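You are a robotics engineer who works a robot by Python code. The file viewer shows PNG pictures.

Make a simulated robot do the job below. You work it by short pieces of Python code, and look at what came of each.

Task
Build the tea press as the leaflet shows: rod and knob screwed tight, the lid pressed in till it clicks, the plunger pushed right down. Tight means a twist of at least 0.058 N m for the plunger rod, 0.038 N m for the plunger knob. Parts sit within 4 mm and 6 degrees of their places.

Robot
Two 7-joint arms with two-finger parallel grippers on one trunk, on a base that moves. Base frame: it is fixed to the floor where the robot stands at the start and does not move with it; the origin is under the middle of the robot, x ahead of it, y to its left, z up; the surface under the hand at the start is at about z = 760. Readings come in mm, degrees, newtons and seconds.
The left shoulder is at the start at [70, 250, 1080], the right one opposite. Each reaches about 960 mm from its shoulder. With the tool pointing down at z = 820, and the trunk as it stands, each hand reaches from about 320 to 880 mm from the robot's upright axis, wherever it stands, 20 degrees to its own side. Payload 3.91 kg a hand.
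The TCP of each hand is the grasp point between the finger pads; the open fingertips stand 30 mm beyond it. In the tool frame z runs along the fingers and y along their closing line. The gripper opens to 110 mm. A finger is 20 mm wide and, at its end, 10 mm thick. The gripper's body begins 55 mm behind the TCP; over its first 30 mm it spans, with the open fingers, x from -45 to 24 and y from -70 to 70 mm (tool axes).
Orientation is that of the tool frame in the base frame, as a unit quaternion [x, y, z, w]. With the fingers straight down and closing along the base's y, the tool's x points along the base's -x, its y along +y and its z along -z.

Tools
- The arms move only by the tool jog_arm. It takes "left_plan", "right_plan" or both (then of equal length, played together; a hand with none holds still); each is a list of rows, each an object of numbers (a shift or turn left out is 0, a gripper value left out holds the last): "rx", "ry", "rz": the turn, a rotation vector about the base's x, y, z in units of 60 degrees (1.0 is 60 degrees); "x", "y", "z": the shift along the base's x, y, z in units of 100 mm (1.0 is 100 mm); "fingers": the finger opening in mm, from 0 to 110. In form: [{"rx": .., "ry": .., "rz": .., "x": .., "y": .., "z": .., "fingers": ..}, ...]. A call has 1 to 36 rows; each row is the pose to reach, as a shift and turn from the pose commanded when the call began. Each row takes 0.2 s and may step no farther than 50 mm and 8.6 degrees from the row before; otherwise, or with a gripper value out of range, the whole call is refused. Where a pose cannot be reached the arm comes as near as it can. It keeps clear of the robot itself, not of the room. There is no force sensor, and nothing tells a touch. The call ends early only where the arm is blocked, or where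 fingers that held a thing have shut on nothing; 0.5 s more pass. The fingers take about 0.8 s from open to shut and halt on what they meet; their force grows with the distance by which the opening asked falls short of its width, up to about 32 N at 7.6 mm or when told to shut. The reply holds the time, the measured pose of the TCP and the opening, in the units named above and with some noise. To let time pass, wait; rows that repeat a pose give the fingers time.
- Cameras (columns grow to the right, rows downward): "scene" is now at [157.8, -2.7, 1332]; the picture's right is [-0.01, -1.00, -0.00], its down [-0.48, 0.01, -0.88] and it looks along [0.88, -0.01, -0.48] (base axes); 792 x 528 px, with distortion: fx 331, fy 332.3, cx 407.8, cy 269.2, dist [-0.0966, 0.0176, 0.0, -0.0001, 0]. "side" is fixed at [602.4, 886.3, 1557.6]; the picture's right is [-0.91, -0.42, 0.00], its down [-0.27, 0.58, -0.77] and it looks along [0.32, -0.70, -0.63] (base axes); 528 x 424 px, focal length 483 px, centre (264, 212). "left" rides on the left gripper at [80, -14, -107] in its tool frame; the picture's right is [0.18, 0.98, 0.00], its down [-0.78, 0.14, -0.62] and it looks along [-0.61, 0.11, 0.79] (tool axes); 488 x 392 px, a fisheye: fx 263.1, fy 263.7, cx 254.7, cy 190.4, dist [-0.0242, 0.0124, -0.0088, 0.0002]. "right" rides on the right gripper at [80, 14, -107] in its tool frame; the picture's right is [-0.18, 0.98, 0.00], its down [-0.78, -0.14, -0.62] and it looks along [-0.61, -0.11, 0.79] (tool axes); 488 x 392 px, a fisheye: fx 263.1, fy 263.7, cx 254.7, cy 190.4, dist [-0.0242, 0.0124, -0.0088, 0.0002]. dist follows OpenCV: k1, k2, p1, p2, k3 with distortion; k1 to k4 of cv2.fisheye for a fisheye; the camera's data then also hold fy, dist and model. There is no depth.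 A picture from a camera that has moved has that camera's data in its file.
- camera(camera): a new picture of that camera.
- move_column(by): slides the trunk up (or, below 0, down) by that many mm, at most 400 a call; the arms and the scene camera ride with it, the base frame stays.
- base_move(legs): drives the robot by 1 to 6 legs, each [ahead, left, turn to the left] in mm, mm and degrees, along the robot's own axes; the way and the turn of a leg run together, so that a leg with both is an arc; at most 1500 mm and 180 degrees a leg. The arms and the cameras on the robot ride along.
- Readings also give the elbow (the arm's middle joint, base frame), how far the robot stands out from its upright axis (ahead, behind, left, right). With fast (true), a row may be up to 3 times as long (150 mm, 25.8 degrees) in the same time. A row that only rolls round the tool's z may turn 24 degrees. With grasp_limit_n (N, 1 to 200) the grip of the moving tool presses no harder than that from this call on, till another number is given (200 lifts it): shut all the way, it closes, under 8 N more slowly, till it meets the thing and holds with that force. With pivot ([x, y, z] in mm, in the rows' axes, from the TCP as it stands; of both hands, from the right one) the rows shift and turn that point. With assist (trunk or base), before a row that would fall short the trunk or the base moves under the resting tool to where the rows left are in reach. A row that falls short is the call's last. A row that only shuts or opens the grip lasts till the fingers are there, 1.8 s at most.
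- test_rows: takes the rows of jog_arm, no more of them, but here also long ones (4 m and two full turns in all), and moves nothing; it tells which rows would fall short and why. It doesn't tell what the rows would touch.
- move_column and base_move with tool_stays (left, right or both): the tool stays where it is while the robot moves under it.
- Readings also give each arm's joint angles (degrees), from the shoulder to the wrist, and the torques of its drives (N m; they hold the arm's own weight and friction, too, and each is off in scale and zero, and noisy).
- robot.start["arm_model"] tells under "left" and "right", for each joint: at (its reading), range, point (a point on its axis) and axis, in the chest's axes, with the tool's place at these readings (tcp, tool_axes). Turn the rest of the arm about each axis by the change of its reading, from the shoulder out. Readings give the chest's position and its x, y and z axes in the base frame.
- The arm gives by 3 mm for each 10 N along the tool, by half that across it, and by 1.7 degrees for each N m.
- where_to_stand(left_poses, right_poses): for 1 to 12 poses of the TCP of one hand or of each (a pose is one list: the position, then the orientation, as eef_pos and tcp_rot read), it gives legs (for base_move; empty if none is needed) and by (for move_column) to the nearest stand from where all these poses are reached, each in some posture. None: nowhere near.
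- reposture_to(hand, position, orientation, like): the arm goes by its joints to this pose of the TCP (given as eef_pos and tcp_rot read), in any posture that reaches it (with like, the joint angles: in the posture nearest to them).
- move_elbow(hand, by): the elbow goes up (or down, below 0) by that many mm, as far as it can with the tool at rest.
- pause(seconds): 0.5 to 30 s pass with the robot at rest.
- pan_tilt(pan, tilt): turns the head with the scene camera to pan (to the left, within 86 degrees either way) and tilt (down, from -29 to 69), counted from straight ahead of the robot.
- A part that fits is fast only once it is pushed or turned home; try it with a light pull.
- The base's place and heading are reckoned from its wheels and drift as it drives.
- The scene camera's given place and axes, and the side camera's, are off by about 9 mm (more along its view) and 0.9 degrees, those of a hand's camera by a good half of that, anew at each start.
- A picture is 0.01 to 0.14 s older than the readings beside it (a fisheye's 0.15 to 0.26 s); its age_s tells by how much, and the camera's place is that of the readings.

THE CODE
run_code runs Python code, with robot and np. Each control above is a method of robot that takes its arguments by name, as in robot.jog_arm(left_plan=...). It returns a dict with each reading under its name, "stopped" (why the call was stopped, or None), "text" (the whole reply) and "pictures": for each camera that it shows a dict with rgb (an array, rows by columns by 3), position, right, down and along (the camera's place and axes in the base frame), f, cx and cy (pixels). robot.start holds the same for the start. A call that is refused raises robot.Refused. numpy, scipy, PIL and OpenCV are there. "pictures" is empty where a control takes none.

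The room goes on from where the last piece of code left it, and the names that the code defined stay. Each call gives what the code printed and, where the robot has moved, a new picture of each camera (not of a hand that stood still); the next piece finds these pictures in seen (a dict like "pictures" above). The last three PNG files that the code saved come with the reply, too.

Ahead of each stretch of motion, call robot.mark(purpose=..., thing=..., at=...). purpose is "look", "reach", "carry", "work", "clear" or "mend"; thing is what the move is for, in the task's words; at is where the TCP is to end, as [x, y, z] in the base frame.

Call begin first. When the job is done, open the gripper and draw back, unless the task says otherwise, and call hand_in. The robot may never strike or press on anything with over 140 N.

Request:
begin()

```text
The code runs in /workdir/runs/start0.
time: 0.0
left_eef_pos: [684.1, 126.6, 1098.5]
left_tcp_rot: [-0.001, 1.0, 0.001, -0.001]
left_gripper_width: 110.2
left_joint angles: [96.8, 20.1, -67.5, 69.3, 87.1, -115.3, 49.9]
left_joint torques: [27.27, 0.19, 7.35, -1.08, -0.12, -0.31, 0.24]
left_elbow: [448.0, 370.0, 1133.1]
right_eef_pos: [452.8, -310.0, 1085.9]
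right_tcp_rot: [0.0, 1.0, 0.0, -0.001]
right_gripper_width: 110.0
right_joint angles: [97.3, 61.6, -65.3, 118.1, -71.0, 115.2, -118.4]
right_joint torques: [15.23, -3.34, 7.76, -2.23, -0.03, 0.02, 0.13]
right_elbow: [275.2, -591.6, 1112.7]
trunk travel left (down, up): [-515.0, 425.0]
robot x, y, heading: [0.3, -0.1, 0.0]
stands out: [742.0, 290.0, 455.0, 675.0]
chest position: [3.7, -1.0, 1079.2]
chest axes: [[1.0, 0.0, -0.0041], [0.0, 1.0, 0.0009], [0.0041, -0.0009, 1.0]]
head pan, tilt: [-0.8, 28.4]
at 0 s; pictures: scene, right, left, side
```

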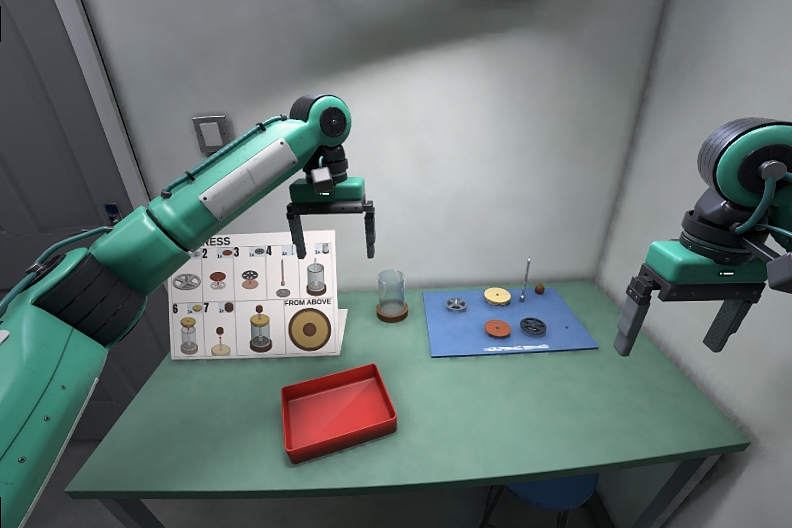

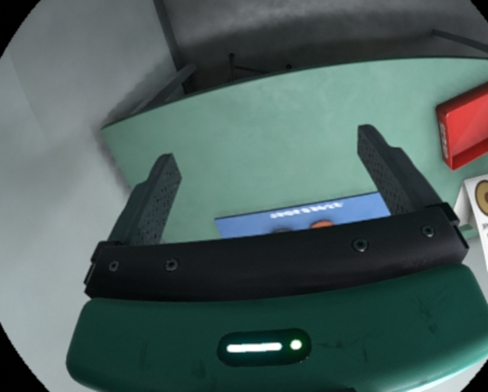

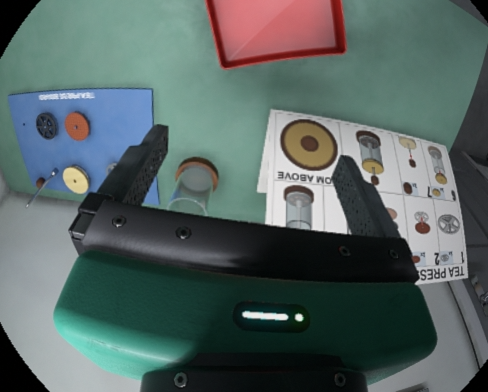

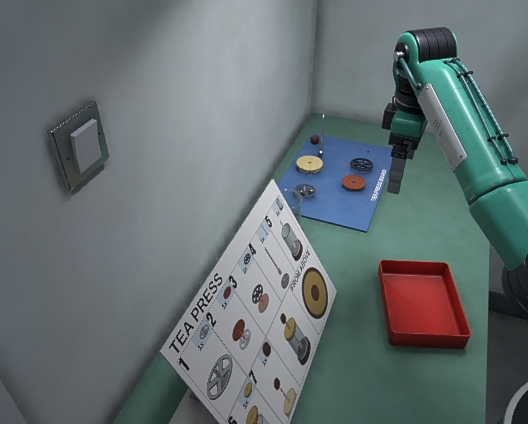

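```python
from PIL import Image
import cv2, json
print(robot.start.keys())
P=robot.start['pictures']
for k,v in P.items():
    print(k,{a:(b if a!='rgb' else b.shape) for a,b in v.items()})
def crop(pic,box,s,name):
    im=Image.fromarray(pic['rgb'] if isinstance(pic,dict) else pic).crop(box)
    im=im.resize((int(im.width*s),int(im.height*s)),Image.BICUBIC); im.save(name)
crop(P['scene'],(160,220,360,370),6,'a.png')
crop(P['scene'],(360,240,610,370),5,'b.png')
crop(P['left'],(250,90,488,300),5,'c.png')
print(robot.start['arm_model'])
```

```text
dict_keys(['stopped', 'text', 'time', 'left_eef_pos', 'left_tcp_rot', 'left_gripper_width', 'left_joint angles', 'left_joint torques', 'left_elbow', 'right_eef_pos', 'right_tcp_rot', 'right_gripper_width', 'right_joint angles', 'right_joint torques', 'right_elbow', 'trunk travel left (down, up)', 'robot x, y, heading', 'stands out', 'chest position', 'chest axes', 'head pan, tilt', 'pictures', 'arm_model'])
scene {'position': array([ 157.8,   -2.7, 1332. ]), 'right': array([-1.430e-02, -9.999e-01, -9.000e-04]), 'down': array([-0.4793,  0.0076, -0.8776]), 'along': array([ 0.8775, -0.0121, -0.4793]), 'f': 331.0, 'cx': 407.8, 'cy': 269.2, 'fy': 332.3, 'dist': array([-0.0966,  0.0176,  0.    , -0.0001,  0.    ]), 'model': 'radial', 'age_s': 0.11, 'rgb': (528, 792, 3)}
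right {'position': array([ 372.4, -297.6, 1192.8]), 'right': array([1.794e-01, 9.838e-01, 9.000e-04]), 'down': array([ 0.7763, -0.1421,  0.6142]), 'along': array([ 0.6044, -0.1094, -0.7892]), 'f': 263.1, 'cx': 254.7, 'cy': 190.4, 'fy': 263.7, 'dist': array([-0.0242,  0.0124, -0.0088,  0.0002]), 'model': 'fisheye', 'age_s': 0.256, 'rgb': (392, 488, 3)}
left {'position': array([ 604.5,  110.8, 1204.7]), 'right': array([-1.779e-01,  9.840e-01,  4.000e-04]), 'down': array([0.7767, 0.1402, 0.614 ]), 'along': array([ 0.6042,  0.1095, -0.7893]), 'f': 263.1, 'cx': 254.7, 'cy': 190.4, 'fy': 263.7, 'dist': array([-0.0242,  0.0124, -0.0088,  0.0002]), 'model': 'fisheye', 'age_s': 0.244, 'rgb': (392, 488, 3)}
side {'position': array([ 602.4,  886.3, 1557.6]), 'right': array([-0.9088, -0.4173,  0.    ]), 'down': array([-0.265 ,  0.577 , -0.7726]), 'along': array([ 0.3224, -0.7021, -0.6349]), 'f': 482.9, 'cx': 264.0, 'cy': 212.0, 'age_s': 0.114, 'rgb': (424, 528, 3)}
{'left': {'at': [96.78, 20.08, -67.54, 69.31, 87.09, -115.33, 49.88], 'range': [[-66.0, 170.0], [-23.0, 147.0], [-147.0, 147.0], [2.0, 144.0], [-164.0, 164.0], [-115.0, 115.0], [-172.0, 172.0]], 'point': [[65.6, 175.4, 0.4], [65.6, 251.0, 0.4], [177.5, 292.2, 14.1], [443.8, 371.0, 54.5], [528.1, 301.8, 104.9], [674.1, 128.1, 213.6], [674.5, 128.1, 158.6]], 'axis': [[0.0, -1.0, 0.0009], [-0.1221, 0.0009, 0.9925], [-0.9322, -0.3434, -0.1144], [0.2431, -0.3597, -0.9009], [-0.5803, 0.6903, -0.4322], [-0.764, -0.6452, -0.0048], [-0.0068, 0.0006, 1.0]], 'slides': [False, False, False, False, False, False, False], 'tcp': [675.4, 128.0, 23.6], 'tool_axes': [[-1.0, -0.001, -0.0068], [-0.001, 1.0, -0.0006], [0.0068, -0.0006, -1.0]]}, 'right': {'at': [97.28, 61.56, -65.26, 118.12, -71.03, 115.2, -118.41], 'range': [[-66.0, 170.0], [-23.0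, 147.0], [-147.0, 147.0], [2.0, 144.0], [-164.0, 164.0], [-115.0, 115.0], [-172.0, 172.0]], 'point': [[65.6, -173.4, 0.8], [65.6, -249.0, 0.8], [122.3, -354.5, 8.4], [269.2, -592.1, 36.4], [335.1, -509.2, 93.1], [442.6, -308.8, 200.8], [443.0, -308.9, 145.8]], 'axis': [[0.0, -1.0, 0.0009], [0.1308, -0.0009, -0.9914], [0.4722, -0.8793, 0.0631], [-0.4836, -0.1985, 0.8525], [0.4274, 0.7963, 0.428], [-0.8796, 0.4758, -0.0068], [0.0072, -0.0011, -1.0]], 'slides': [False, False, False, False, False, False, False], 'tcp': [444.0, -309.0, 10.8], 'tool_axes': [[-1.0, -0.0001, -0.0072], [0.0, 1.0, -0.0011], [0.0072, -0.0011, -1.0]]}}
at 0 s; pictures: a.png, b.png, c.png
```

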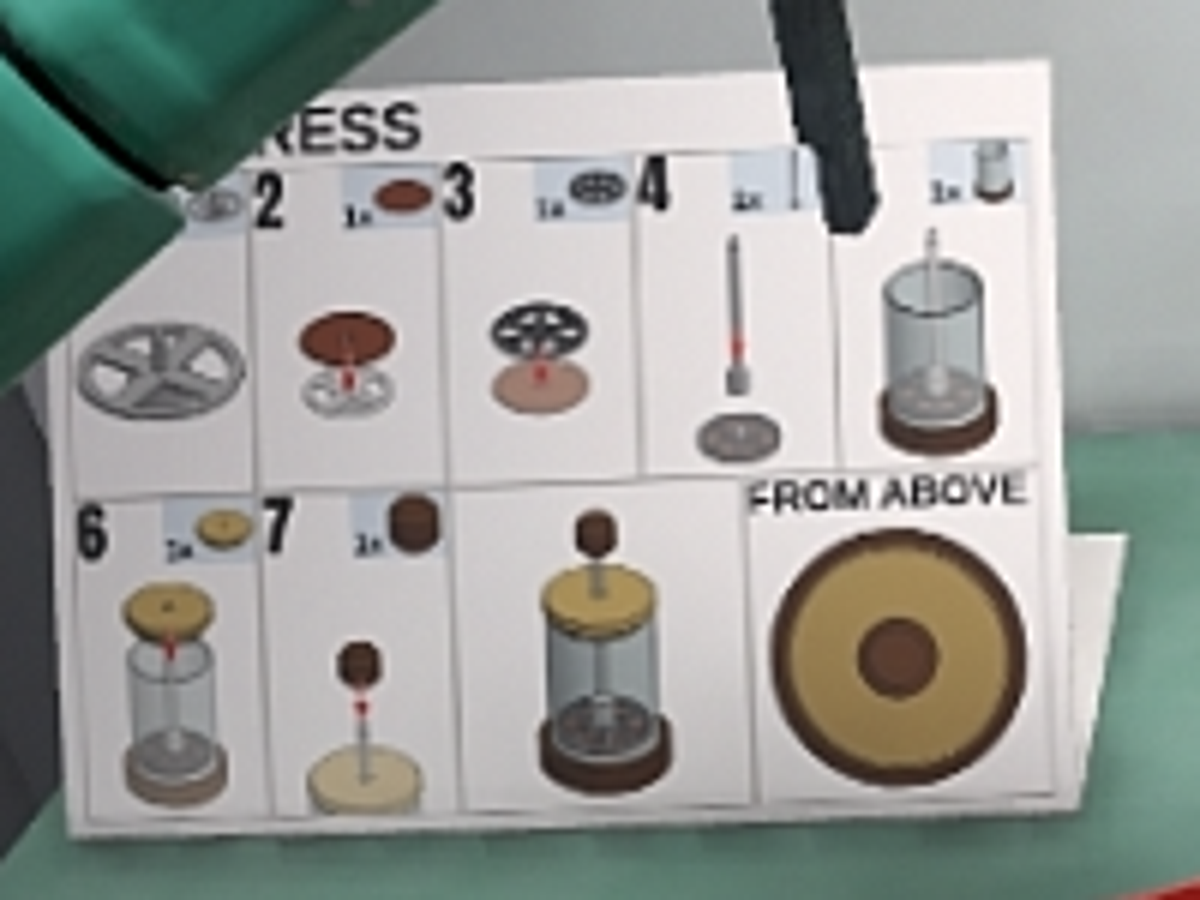

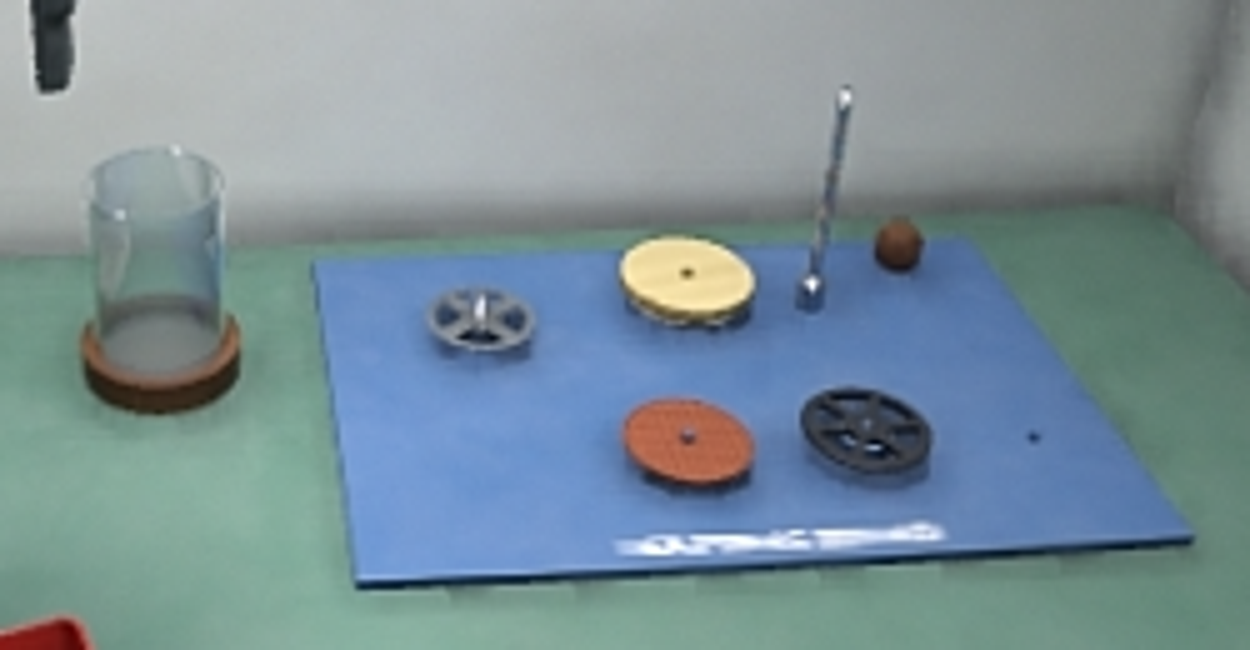

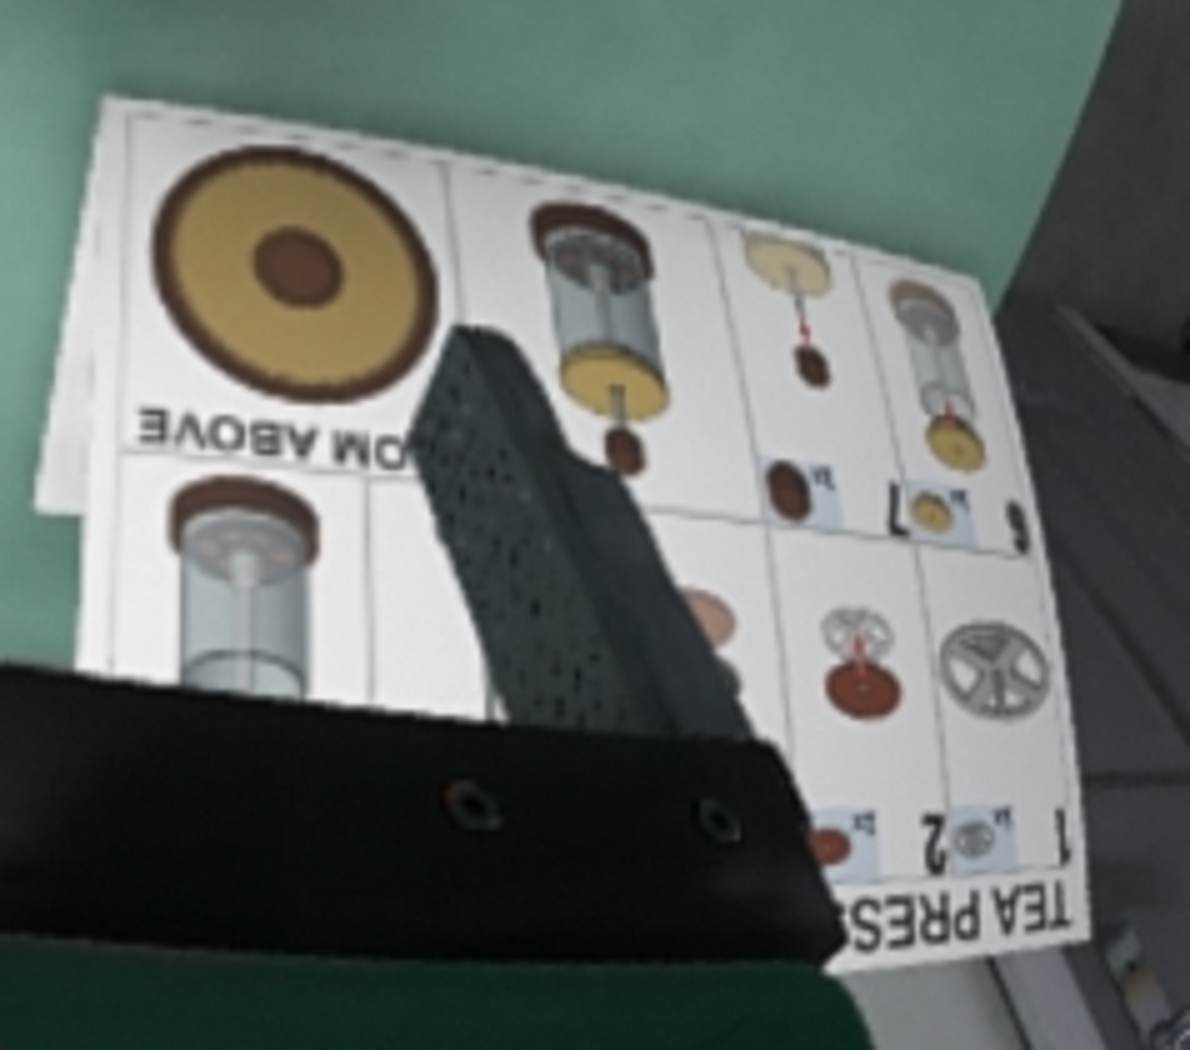

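```python
crop(P['side'],(150,170,350,424),5,'a.png')
crop(P['side'],(265,100,415,240),8,'b.png')
crop(P['left'],(0,75,240,235),6,'c.png')
def ray(pic,u,v):
    f=pic['f'];fy=pic.get('fy',f)
    K=np.array([[f,0,pic['cx']],[0,fy,pic['cy']],[0,0,1.]])
    p=np.array([[[u,v]]],float)
    m=pic.get('model')
    if m=='fisheye': x,y=cv2.fisheye.undistortPoints(p,K,np.array(pic['dist'],float))[0,0]
    elif m=='radial': x,y=cv2.undistortPointsIter(p,K,np.array(pic['dist'],float),None,None,(3,100,1e-9))[0,0]
    else: x,y=(u-pic['cx'])/f,(v-pic['cy'])/fy
    d=x*np.array(pic['right'])+y*np.array(pic['down'])+np.array(pic['along'])
    return np.array(pic['position'],float),d/np.linalg.norm(d)
def onz(pic,u,v,z):
    o,d=ray(pic,u,v); return o+d*(z-o[2])/d[2]
def proj(pic,X):
    X=np.atleast_2d(np.array(X,float))-np.array(pic['position'])
    c=np.stack([X@pic['right'],X@pic['down'],X@pic['along']],1)
    x,y=c[:,0]/c[:,2],c[:,1]/c[:,2]
    m=pic.get('model');f=pic['f'];fy=pic.get('fy',f)
    r2=x*x+y*y
    if m=='fisheye':
        k=pic['dist'];rr=np.hypot(c[:,0],c[:,1])+1e-12;t=np.arctan2(rr,c[:,2]);td=t*(1+k[0]*t**2+k[1]*t**4+k[2]*t**6+k[3]*t**8)
        x,y=c[:,0]*td/rr,c[:,1]*td/rr
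    elif m=='radial':
        k1,k2,p1,p2,k3=pic['dist'];s=1+k1*r2+k2*r2**2+k3*r2**3
        x,y=x*s+2*p1*x*y+p2*(r2+2*x*x),y*s+p1*(r2+2*y*y)+2*p2*x*y
    return np.stack([x*f+pic['cx'],y*fy+pic['cy']],1)
def tri(obs):
    A=np.zeros((3,3));b=np.zeros(3);rs=[]
    for pic,u,v in obs:
        o,d=ray(pic,u,v);M=np.eye(3)-np.outer(d,d);A+=M;b+=M@o;rs.append((o,M))
    X=np.linalg.solve(A,b)
    return X.round(1),[round(float(np.linalg.norm(M@(X-o))),1) for o,M in rs]
np.set_printoptions(suppress=True,precision=2,linewidth=160)
S=P['scene']
for n,(u,v) in dict(cross=(481,320),lid=(687,272),mesh=(688,437),spiral=(866,428),rod=(810,300),knob=(898,250),hole=(1034,436),beaker=(160,365),c1=(313,262),c2=(357,582),c3=(1192,537),c4=(965,238)).items():
    print(n,onz(S,360+u/5-.5,240+v/5-.5,770))
```

```text
cross [ 971.58 -156.89  770.  ]
lid [1021.22 -294.13  770.  ]
mesh [ 858.26 -254.01  770.  ]
spiral [ 862.82 -354.73  770.  ]
rod [ 988.1  -362.73  770.  ]
knob [1043.73 -438.93  770.  ]
hole [ 852.35 -446.57  770.  ]
beaker [929.72  33.47 770.  ]
c1 [1037.4   -59.81  770.  ]
c2 [751.93 -66.33 770.  ]
c3 [ 768.14 -494.76  770.  ]
c4 [1057.21 -489.47  770.  ]
at 0 s; pictures: a.png, b.png, c.png
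```

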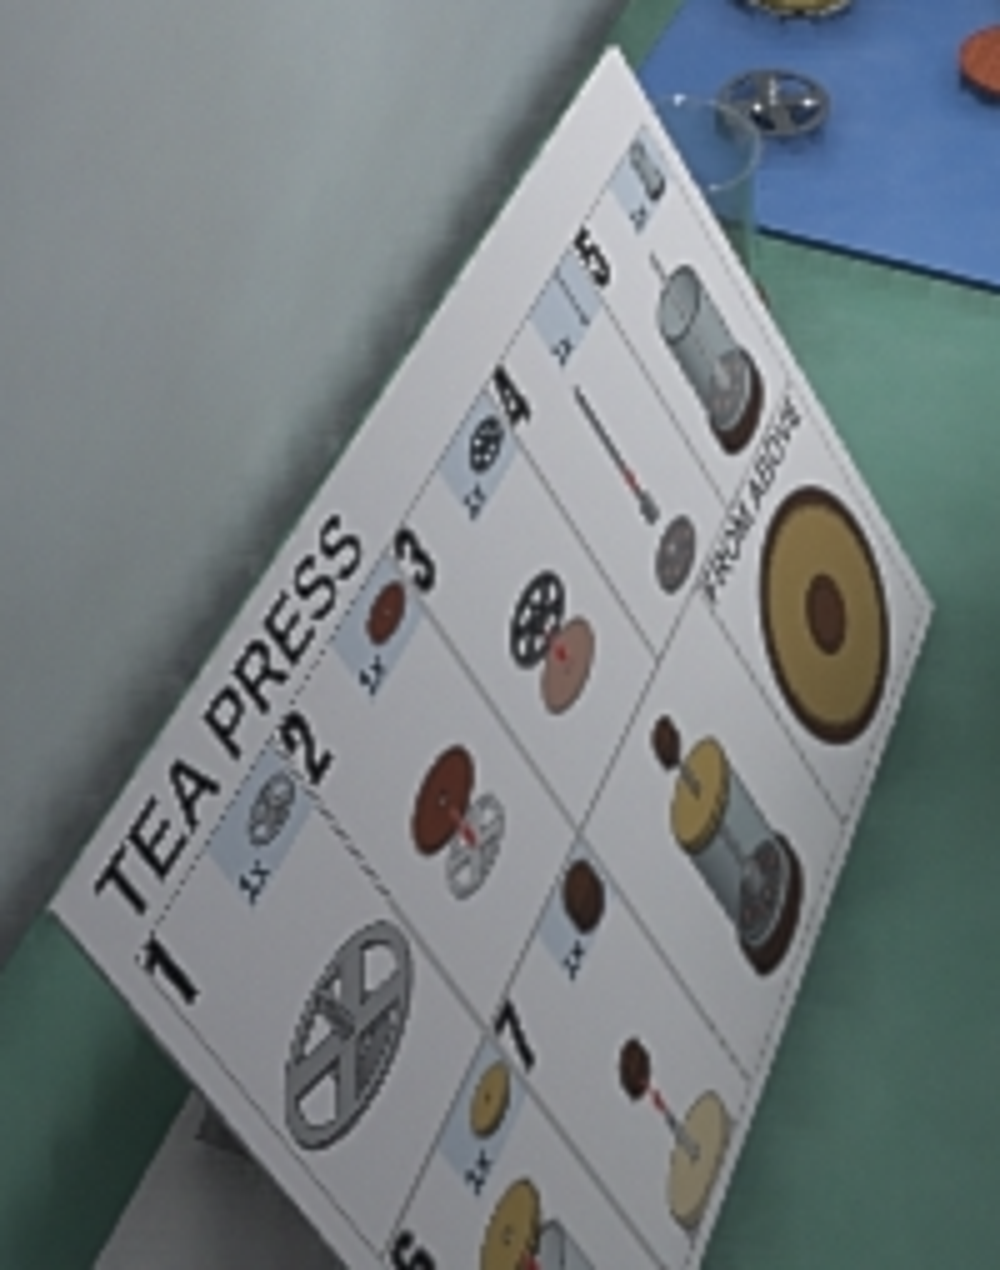

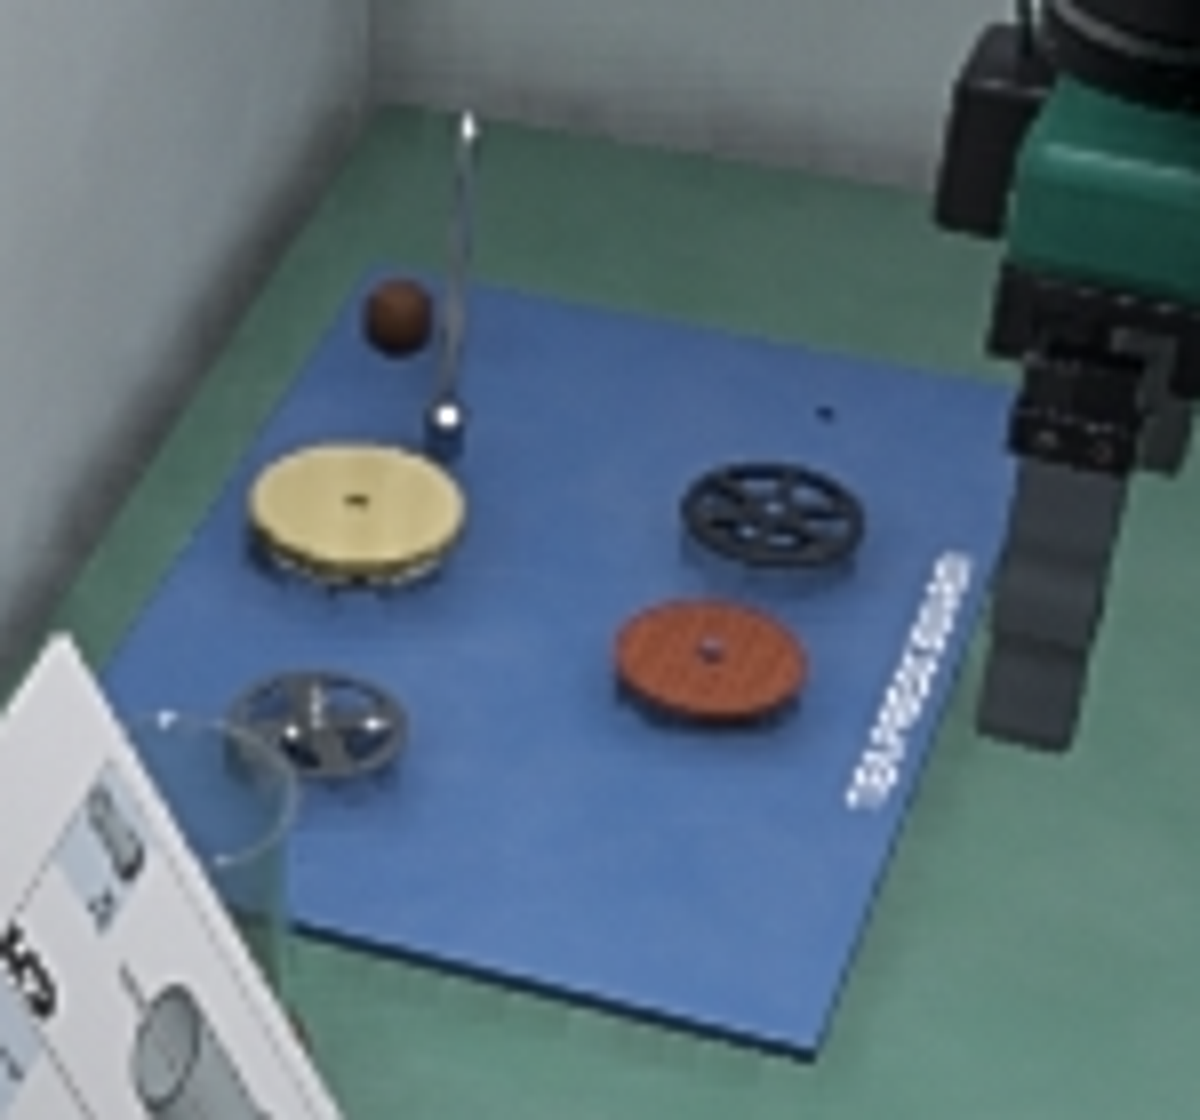

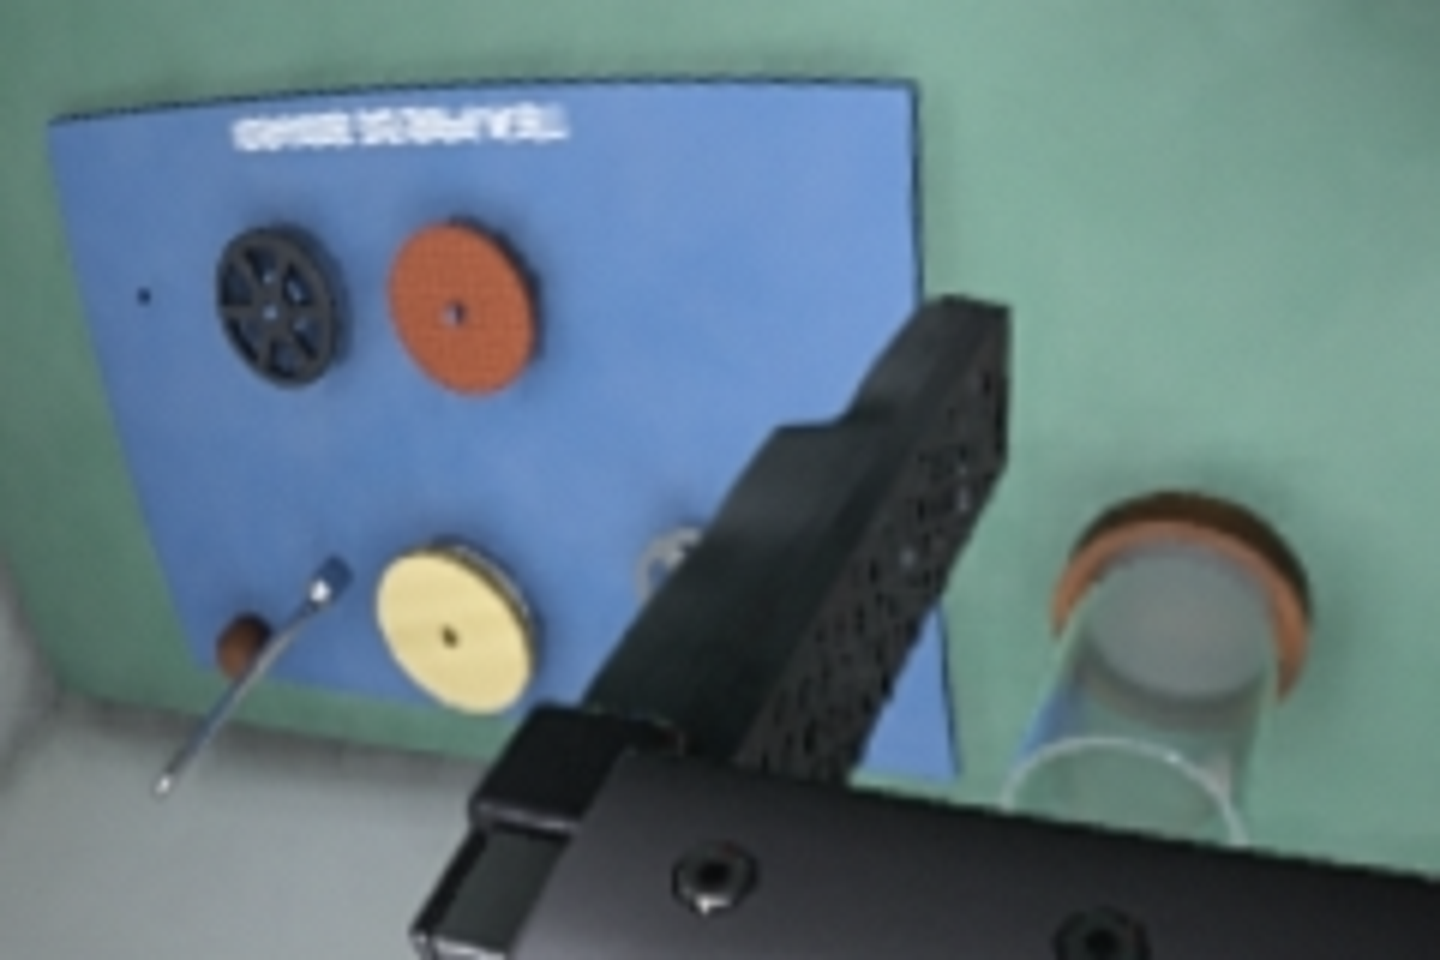

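```python
def avg(cam,n=6):
    ps=[robot.camera(camera=cam)['pictures'][cam] for i in range(n)]
    p=dict(ps[-1]); p['rgb']=np.mean([q['rgb'].astype(float) for q in ps],0).round().astype(np.uint8)
    for k in ('position','right','down','along'): p[k]=np.mean([q[k] for q in ps],0)
    return p
S0=avg('scene');D0=avg('side');L0=avg('left')
def s(u,v): return (S0,360+u/5-.5,240+v/5-.5)
def d(u,v): return (D0,265+u/8-.5,100+v/8-.5)
def l(u,v): return (L0,u/6-.5,75+v/6-.5)
obs0=dict(mesh=[s(688,437),d(710,652),l(455,313)],spiral=[s(866,425),d(772,508),l(271,311)],lid=[s(687,272),d(357,499),l(449,637)],
 rodtop=[s(846,88),d(469,113),l(157,796)],rodbase=[s(809,303),d(445,440),l(336,572)],knob=[s(898,245),d(398,317),l(245,648)],hole=[s(1034,436),d(825,412),l(143,296)],
 c2=[s(357,580),d(815,1047),l(912,88)],c3=[s(1192,537),l(49,126)],cross=[s(481,320),d(316,725)],crosstop=[s(482,296),d(316,688)],c1=[s(314,261),l(953,778)],c4=[s(965,238),d(375,262)])
for k,o in obs0.items(): print(k,tri(o))
crop(S0,(430,275,560,345),10,'a.png')
crop(D0,(285,130,385,205),13,'b.png')
crop(S0,(165,235,345,365),7,'c.png')
```

```text
mesh (array([ 844.4, -242.5,  762.2]), [17.5, 13.0, 4.8])
spiral (array([ 849.3, -342.2,  762.6]), [18.5, 13.4, 5.2])
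lid (array([ 991.2, -276.5,  768.9]), [20.1, 15.1, 5.3])
rodtop (array([ 982.4, -350.6,  896.8]), [20.8, 16.3, 4.7])
rodbase (array([ 981.9, -353.1,  751.3]), [19.9, 13.8, 6.3])
knob (array([1027.5, -423.4,  760.8]), [22.5, 16.9, 5.8])
hole (array([ 854.1, -443.1,  746.9]), [19.7, 14.3, 5.4])
c2 (array([755.1, -58.5, 752.6]), [14.5, 10.9, 4.2])
c3 (array([ 776.8, -498.4,  749.2]), [11.9, 11.9])
cross (array([ 958.6, -148.5,  761.8]), [15.9, 15.9])
crosstop (array([ 959.2, -148. ,  778.2]), [16.1, 16.1])
c1 (array([1026. ,  -51.1,  769.5]), [11.4, 11.4])
c4 (array([1059.1, -485.7,  748.7]), [19.3, 19.3])
at 0 s; pictures: a.png, b.png, c.png
```

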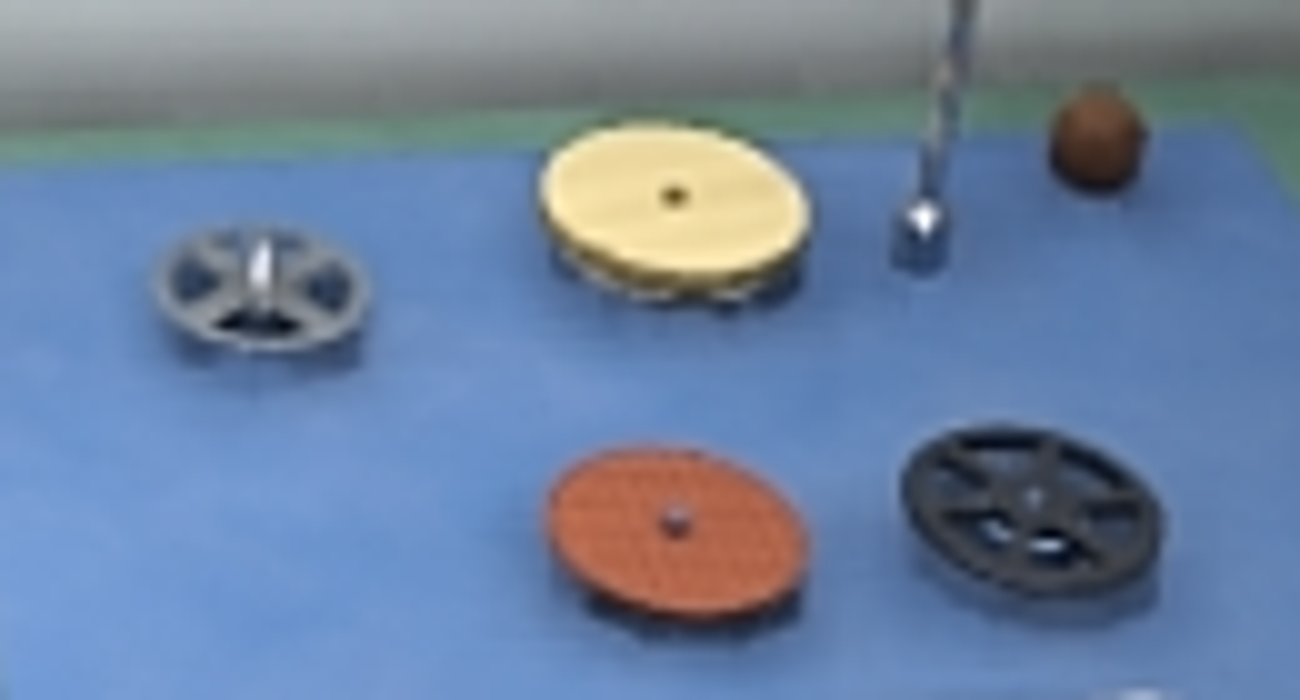

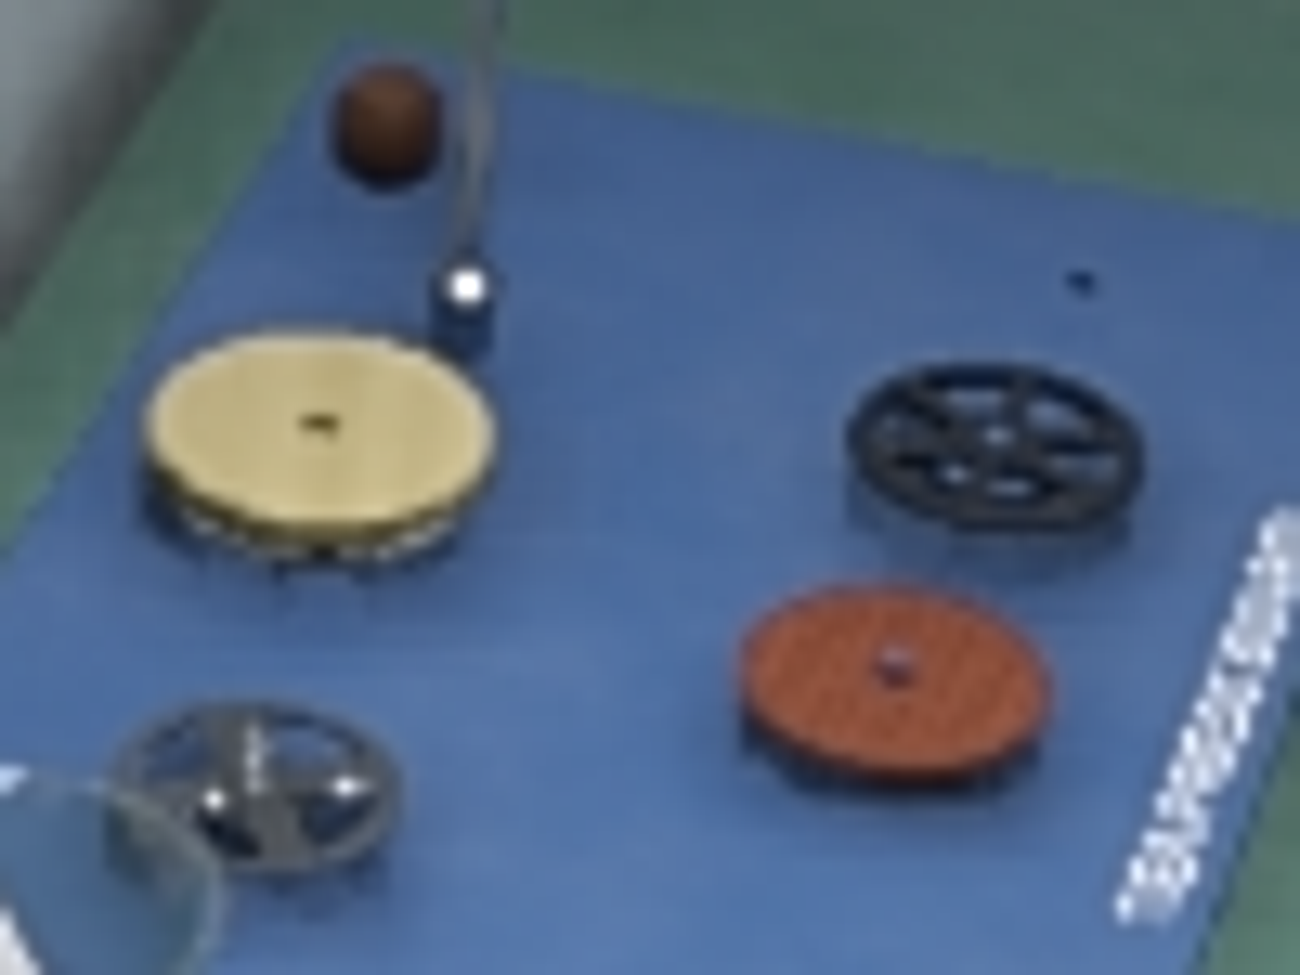

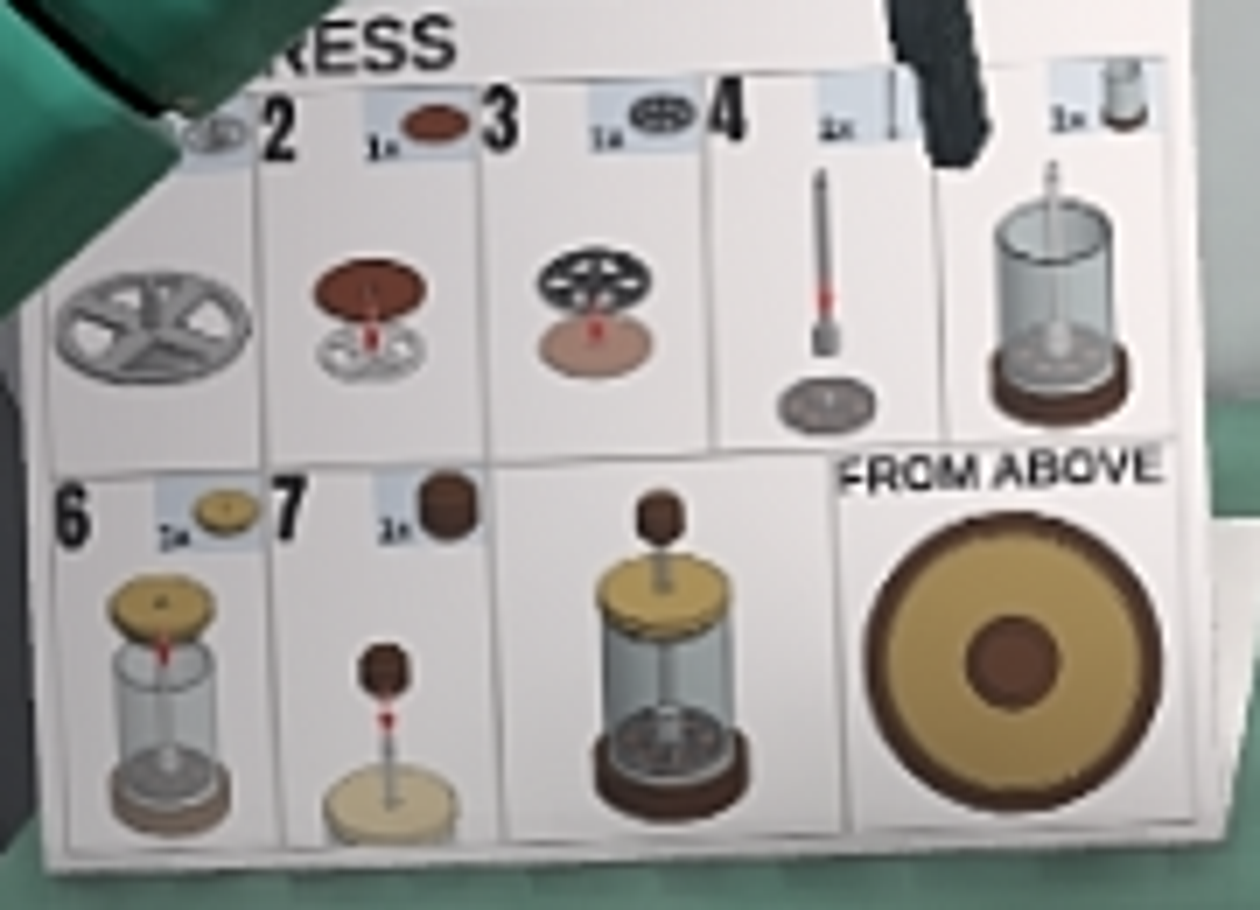

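```python
R0=avg('right')
for n,(u,v) in dict(FL=(66,491),FM=(400,484),FR=(750,443),BR=(597,280),tray1=(281,388),tray2=(377,364),tray3=(397,418),tray4=(291,452)).items(): print(n,onz(S0,u,v,760))
print('R FR',onz(R0,102,128,760),'R edge',onz(R0,300,69,760),onz(R0,480,58,760),'c3',onz(R0,215,218,765))
print(tri([(S0,750,443),(R0,102,128)]))
print('stool',onz(S0,550,508,450),onz(S0,510,490,450),onz(S0,598,480,450))
crop(R0,(0,0,488,260),3,'a.png')
im=S0['rgb'].astype(float);im=(255*(im/255)**0.55).astype(np.uint8)
crop(im,(400,250,792,528),3.5,'b.png')
im=R0['rgb'].astype(float);im=(255*(im/255)**0.55).astype(np.uint8)
crop(im,(0,0,488,260),3,'a.png')
dn=[0,1,0,0]
print(robot.where_to_stand(right_poses=[[850,-245,800]+dn,[855,-345,800]+dn,[965,-150,800]+dn,[985,-355,930]+dn,[1030,-425,800]+dn,[930,35,1000]+dn,[995,-280,800]+dn]))
```

```text
FL [422.66 581.15 760.  ]
FM [454.42   6.66 760.  ]
FR [ 488.88 -675.6   760.  ]
BR [1115.8  -679.01  760.  ]
tray1 [662.63 271.52 760.  ]
tray2 [736.94  62.91 760.  ]
tray3 [586.18  13.3  760.  ]
tray4 [511.71 206.99 760.  ]
R FR [ 493.36 -630.06  760.  ] R edge [ 469.5  -239.33  760.  ] [447.11 162.97 760.  ] c3 [ 761.79 -459.87  765.  ]
(array([ 467.6, -599.9,  813.7]), [14.9, 14.9])
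stool [ 541.05 -358.83  450.  ] [ 590.68 -270.53  450.  ] [ 601.26 -513.51  450.  ]
{'stopped': None, 'text': 'legs: [[375.0, 0.0, 0.0]]\nby: 0.0', 'legs': [[375.0, 0.0, 0.0]], 'by': 0.0, 'pictures': {}}
at 0 s; pictures: scene, side, b.png, a.png
```

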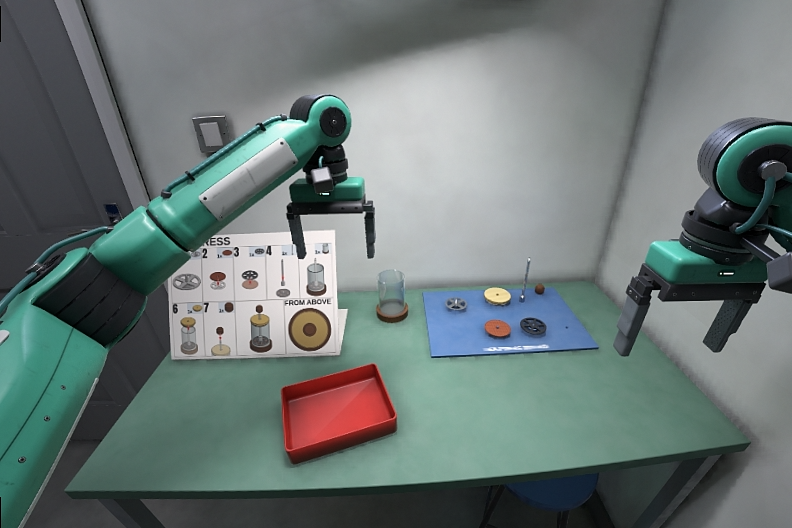

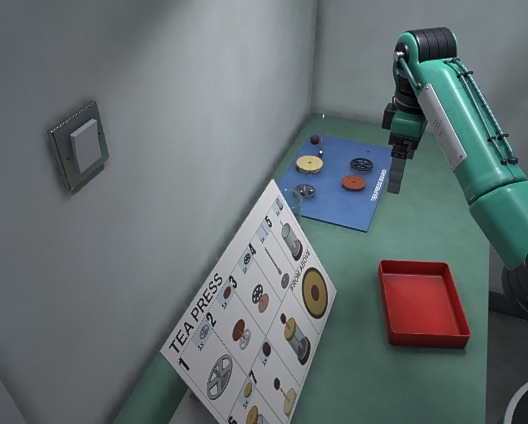

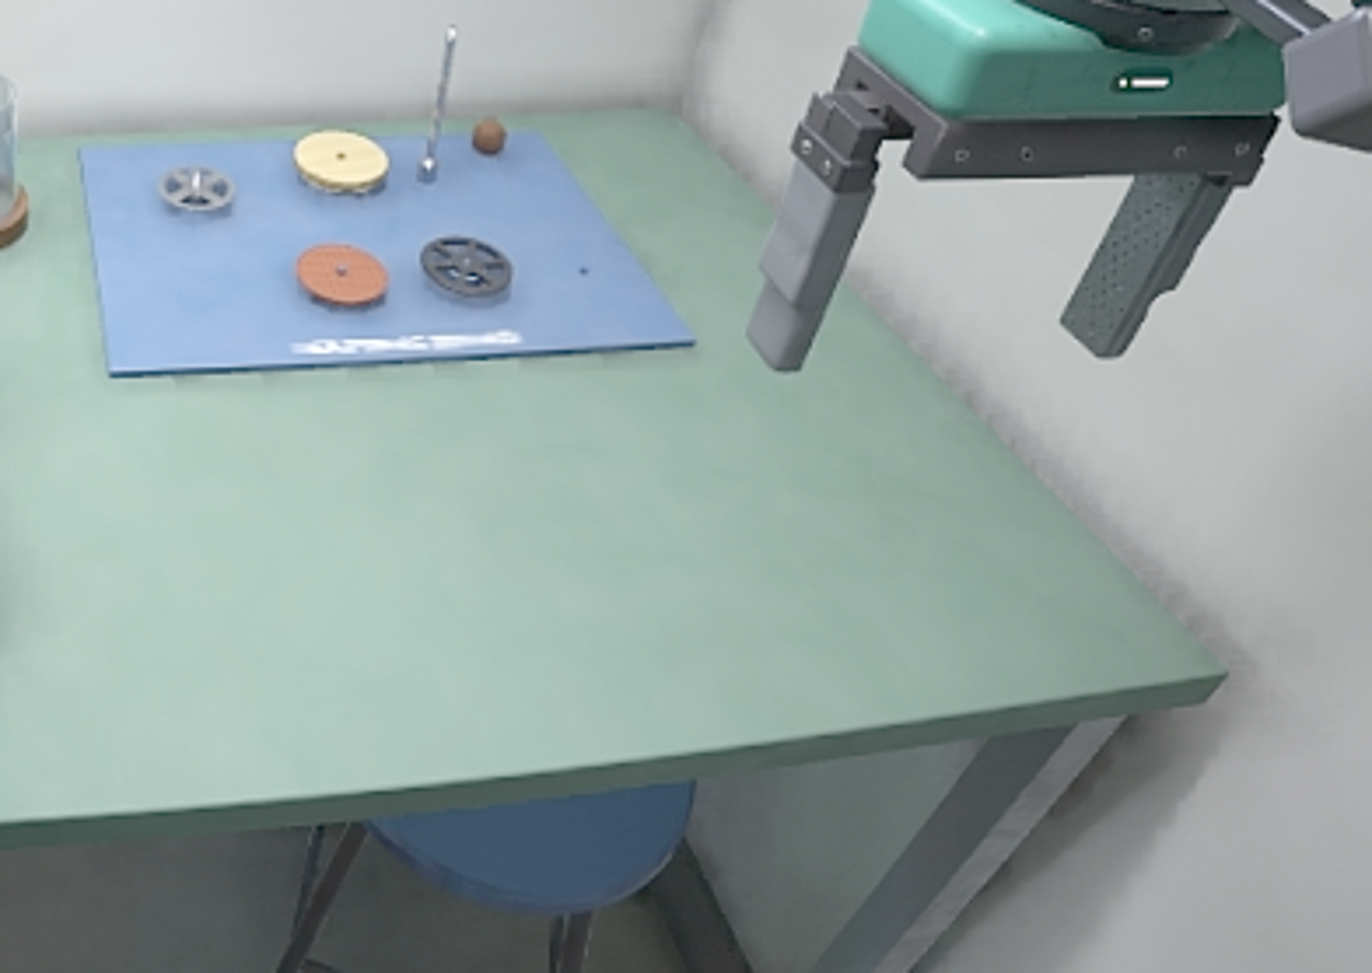

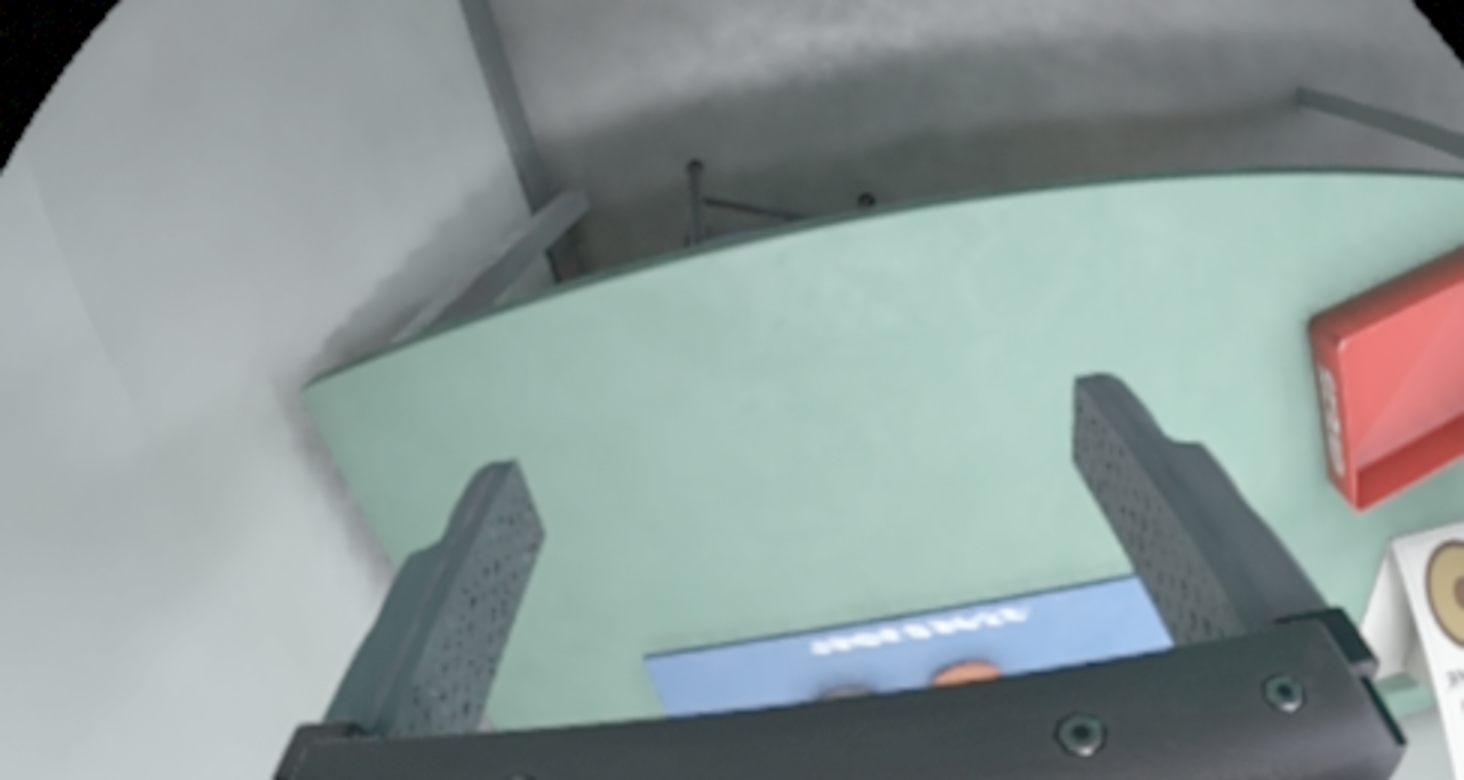

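```python
from scipy.spatial.transform import Rotation as Rot, Slerp
from scipy.optimize import least_squares
from PIL import ImageDraw
def avg(cam,n=6):
    rs=[robot.camera(camera=cam) for i in range(n)]
    ps=[r['pictures'][cam] for r in rs]
    p=dict(ps[-1]); p['rgb']=np.mean([q['rgb'].astype(float) for q in ps],0).round().astype(np.uint8)
    for k in ('position','right','down','along'): p[k]=np.mean([q[k] for q in ps],0)
    p['cam']=cam
    return p
r=robot.camera(camera='right');print(r.keys());print(r['text'])
print([robot.camera(camera='right')['pictures']['right']['position'] for i in range(4)])
def show(pic,box,s,name,pts=None,lines=None,gamma=1.0,grid=False):
    a=pic['rgb']
    if gamma!=1: a=(255*(a/255.)**gamma).astype(np.uint8)
    im=Image.fromarray(a).crop(box); im=im.resize((int(im.width*s),int(im.height*s)),Image.BICUBIC)
    dr=ImageDraw.Draw(im)
    T=lambda p:((p[0]+.5-box[0])*s,(p[1]+.5-box[1])*s)
    if pts is not None:
        for p in pts:
            x,y=T(p);dr.line([x-6,y,x+6,y],fill=(255,0,0));dr.line([x,y-6,x,y+6],fill=(255,0,0))
    if lines is not None:
        for L in lines: dr.line([T(p) for p in L],fill=(255,0,255))
    im.save(name)
st=robot.start
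def tool2base(r,h,X): return np.array(r[h+'_eef_pos'])+Rot.from_quat(r[h+'_tcp_rot']).apply(X)
tips=np.array([[x,y,30] for y in (-65,-55,55,65) for x in (-10,10)],float)
show(R0,(60,100,488,300),3.5,'a.png',proj(R0,tool2base(st,'right',tips)),gamma=.7)
show(L0,(60,100,488,300),3.5,'b.png',proj(L0,tool2base(st,'left',tips)),gamma=.7)
show(S0,(270,180,770,380),3,'c.png',np.vstack([proj(S0,tool2base(st,h,tips)) for h in ('left','right')]),gamma=.7)
```

```text
dict_keys(['stopped', 'text', 'taken', 'pictures'])
taken
[array([ 372.4, -297.6, 1192.8]), array([ 372.4, -297.6, 1192.8]), array([ 372.4, -297.6, 1192.8]), array([ 372.4, -297.6, 1192.8])]
at 0 s; pictures: a.png, b.png, c.png
```

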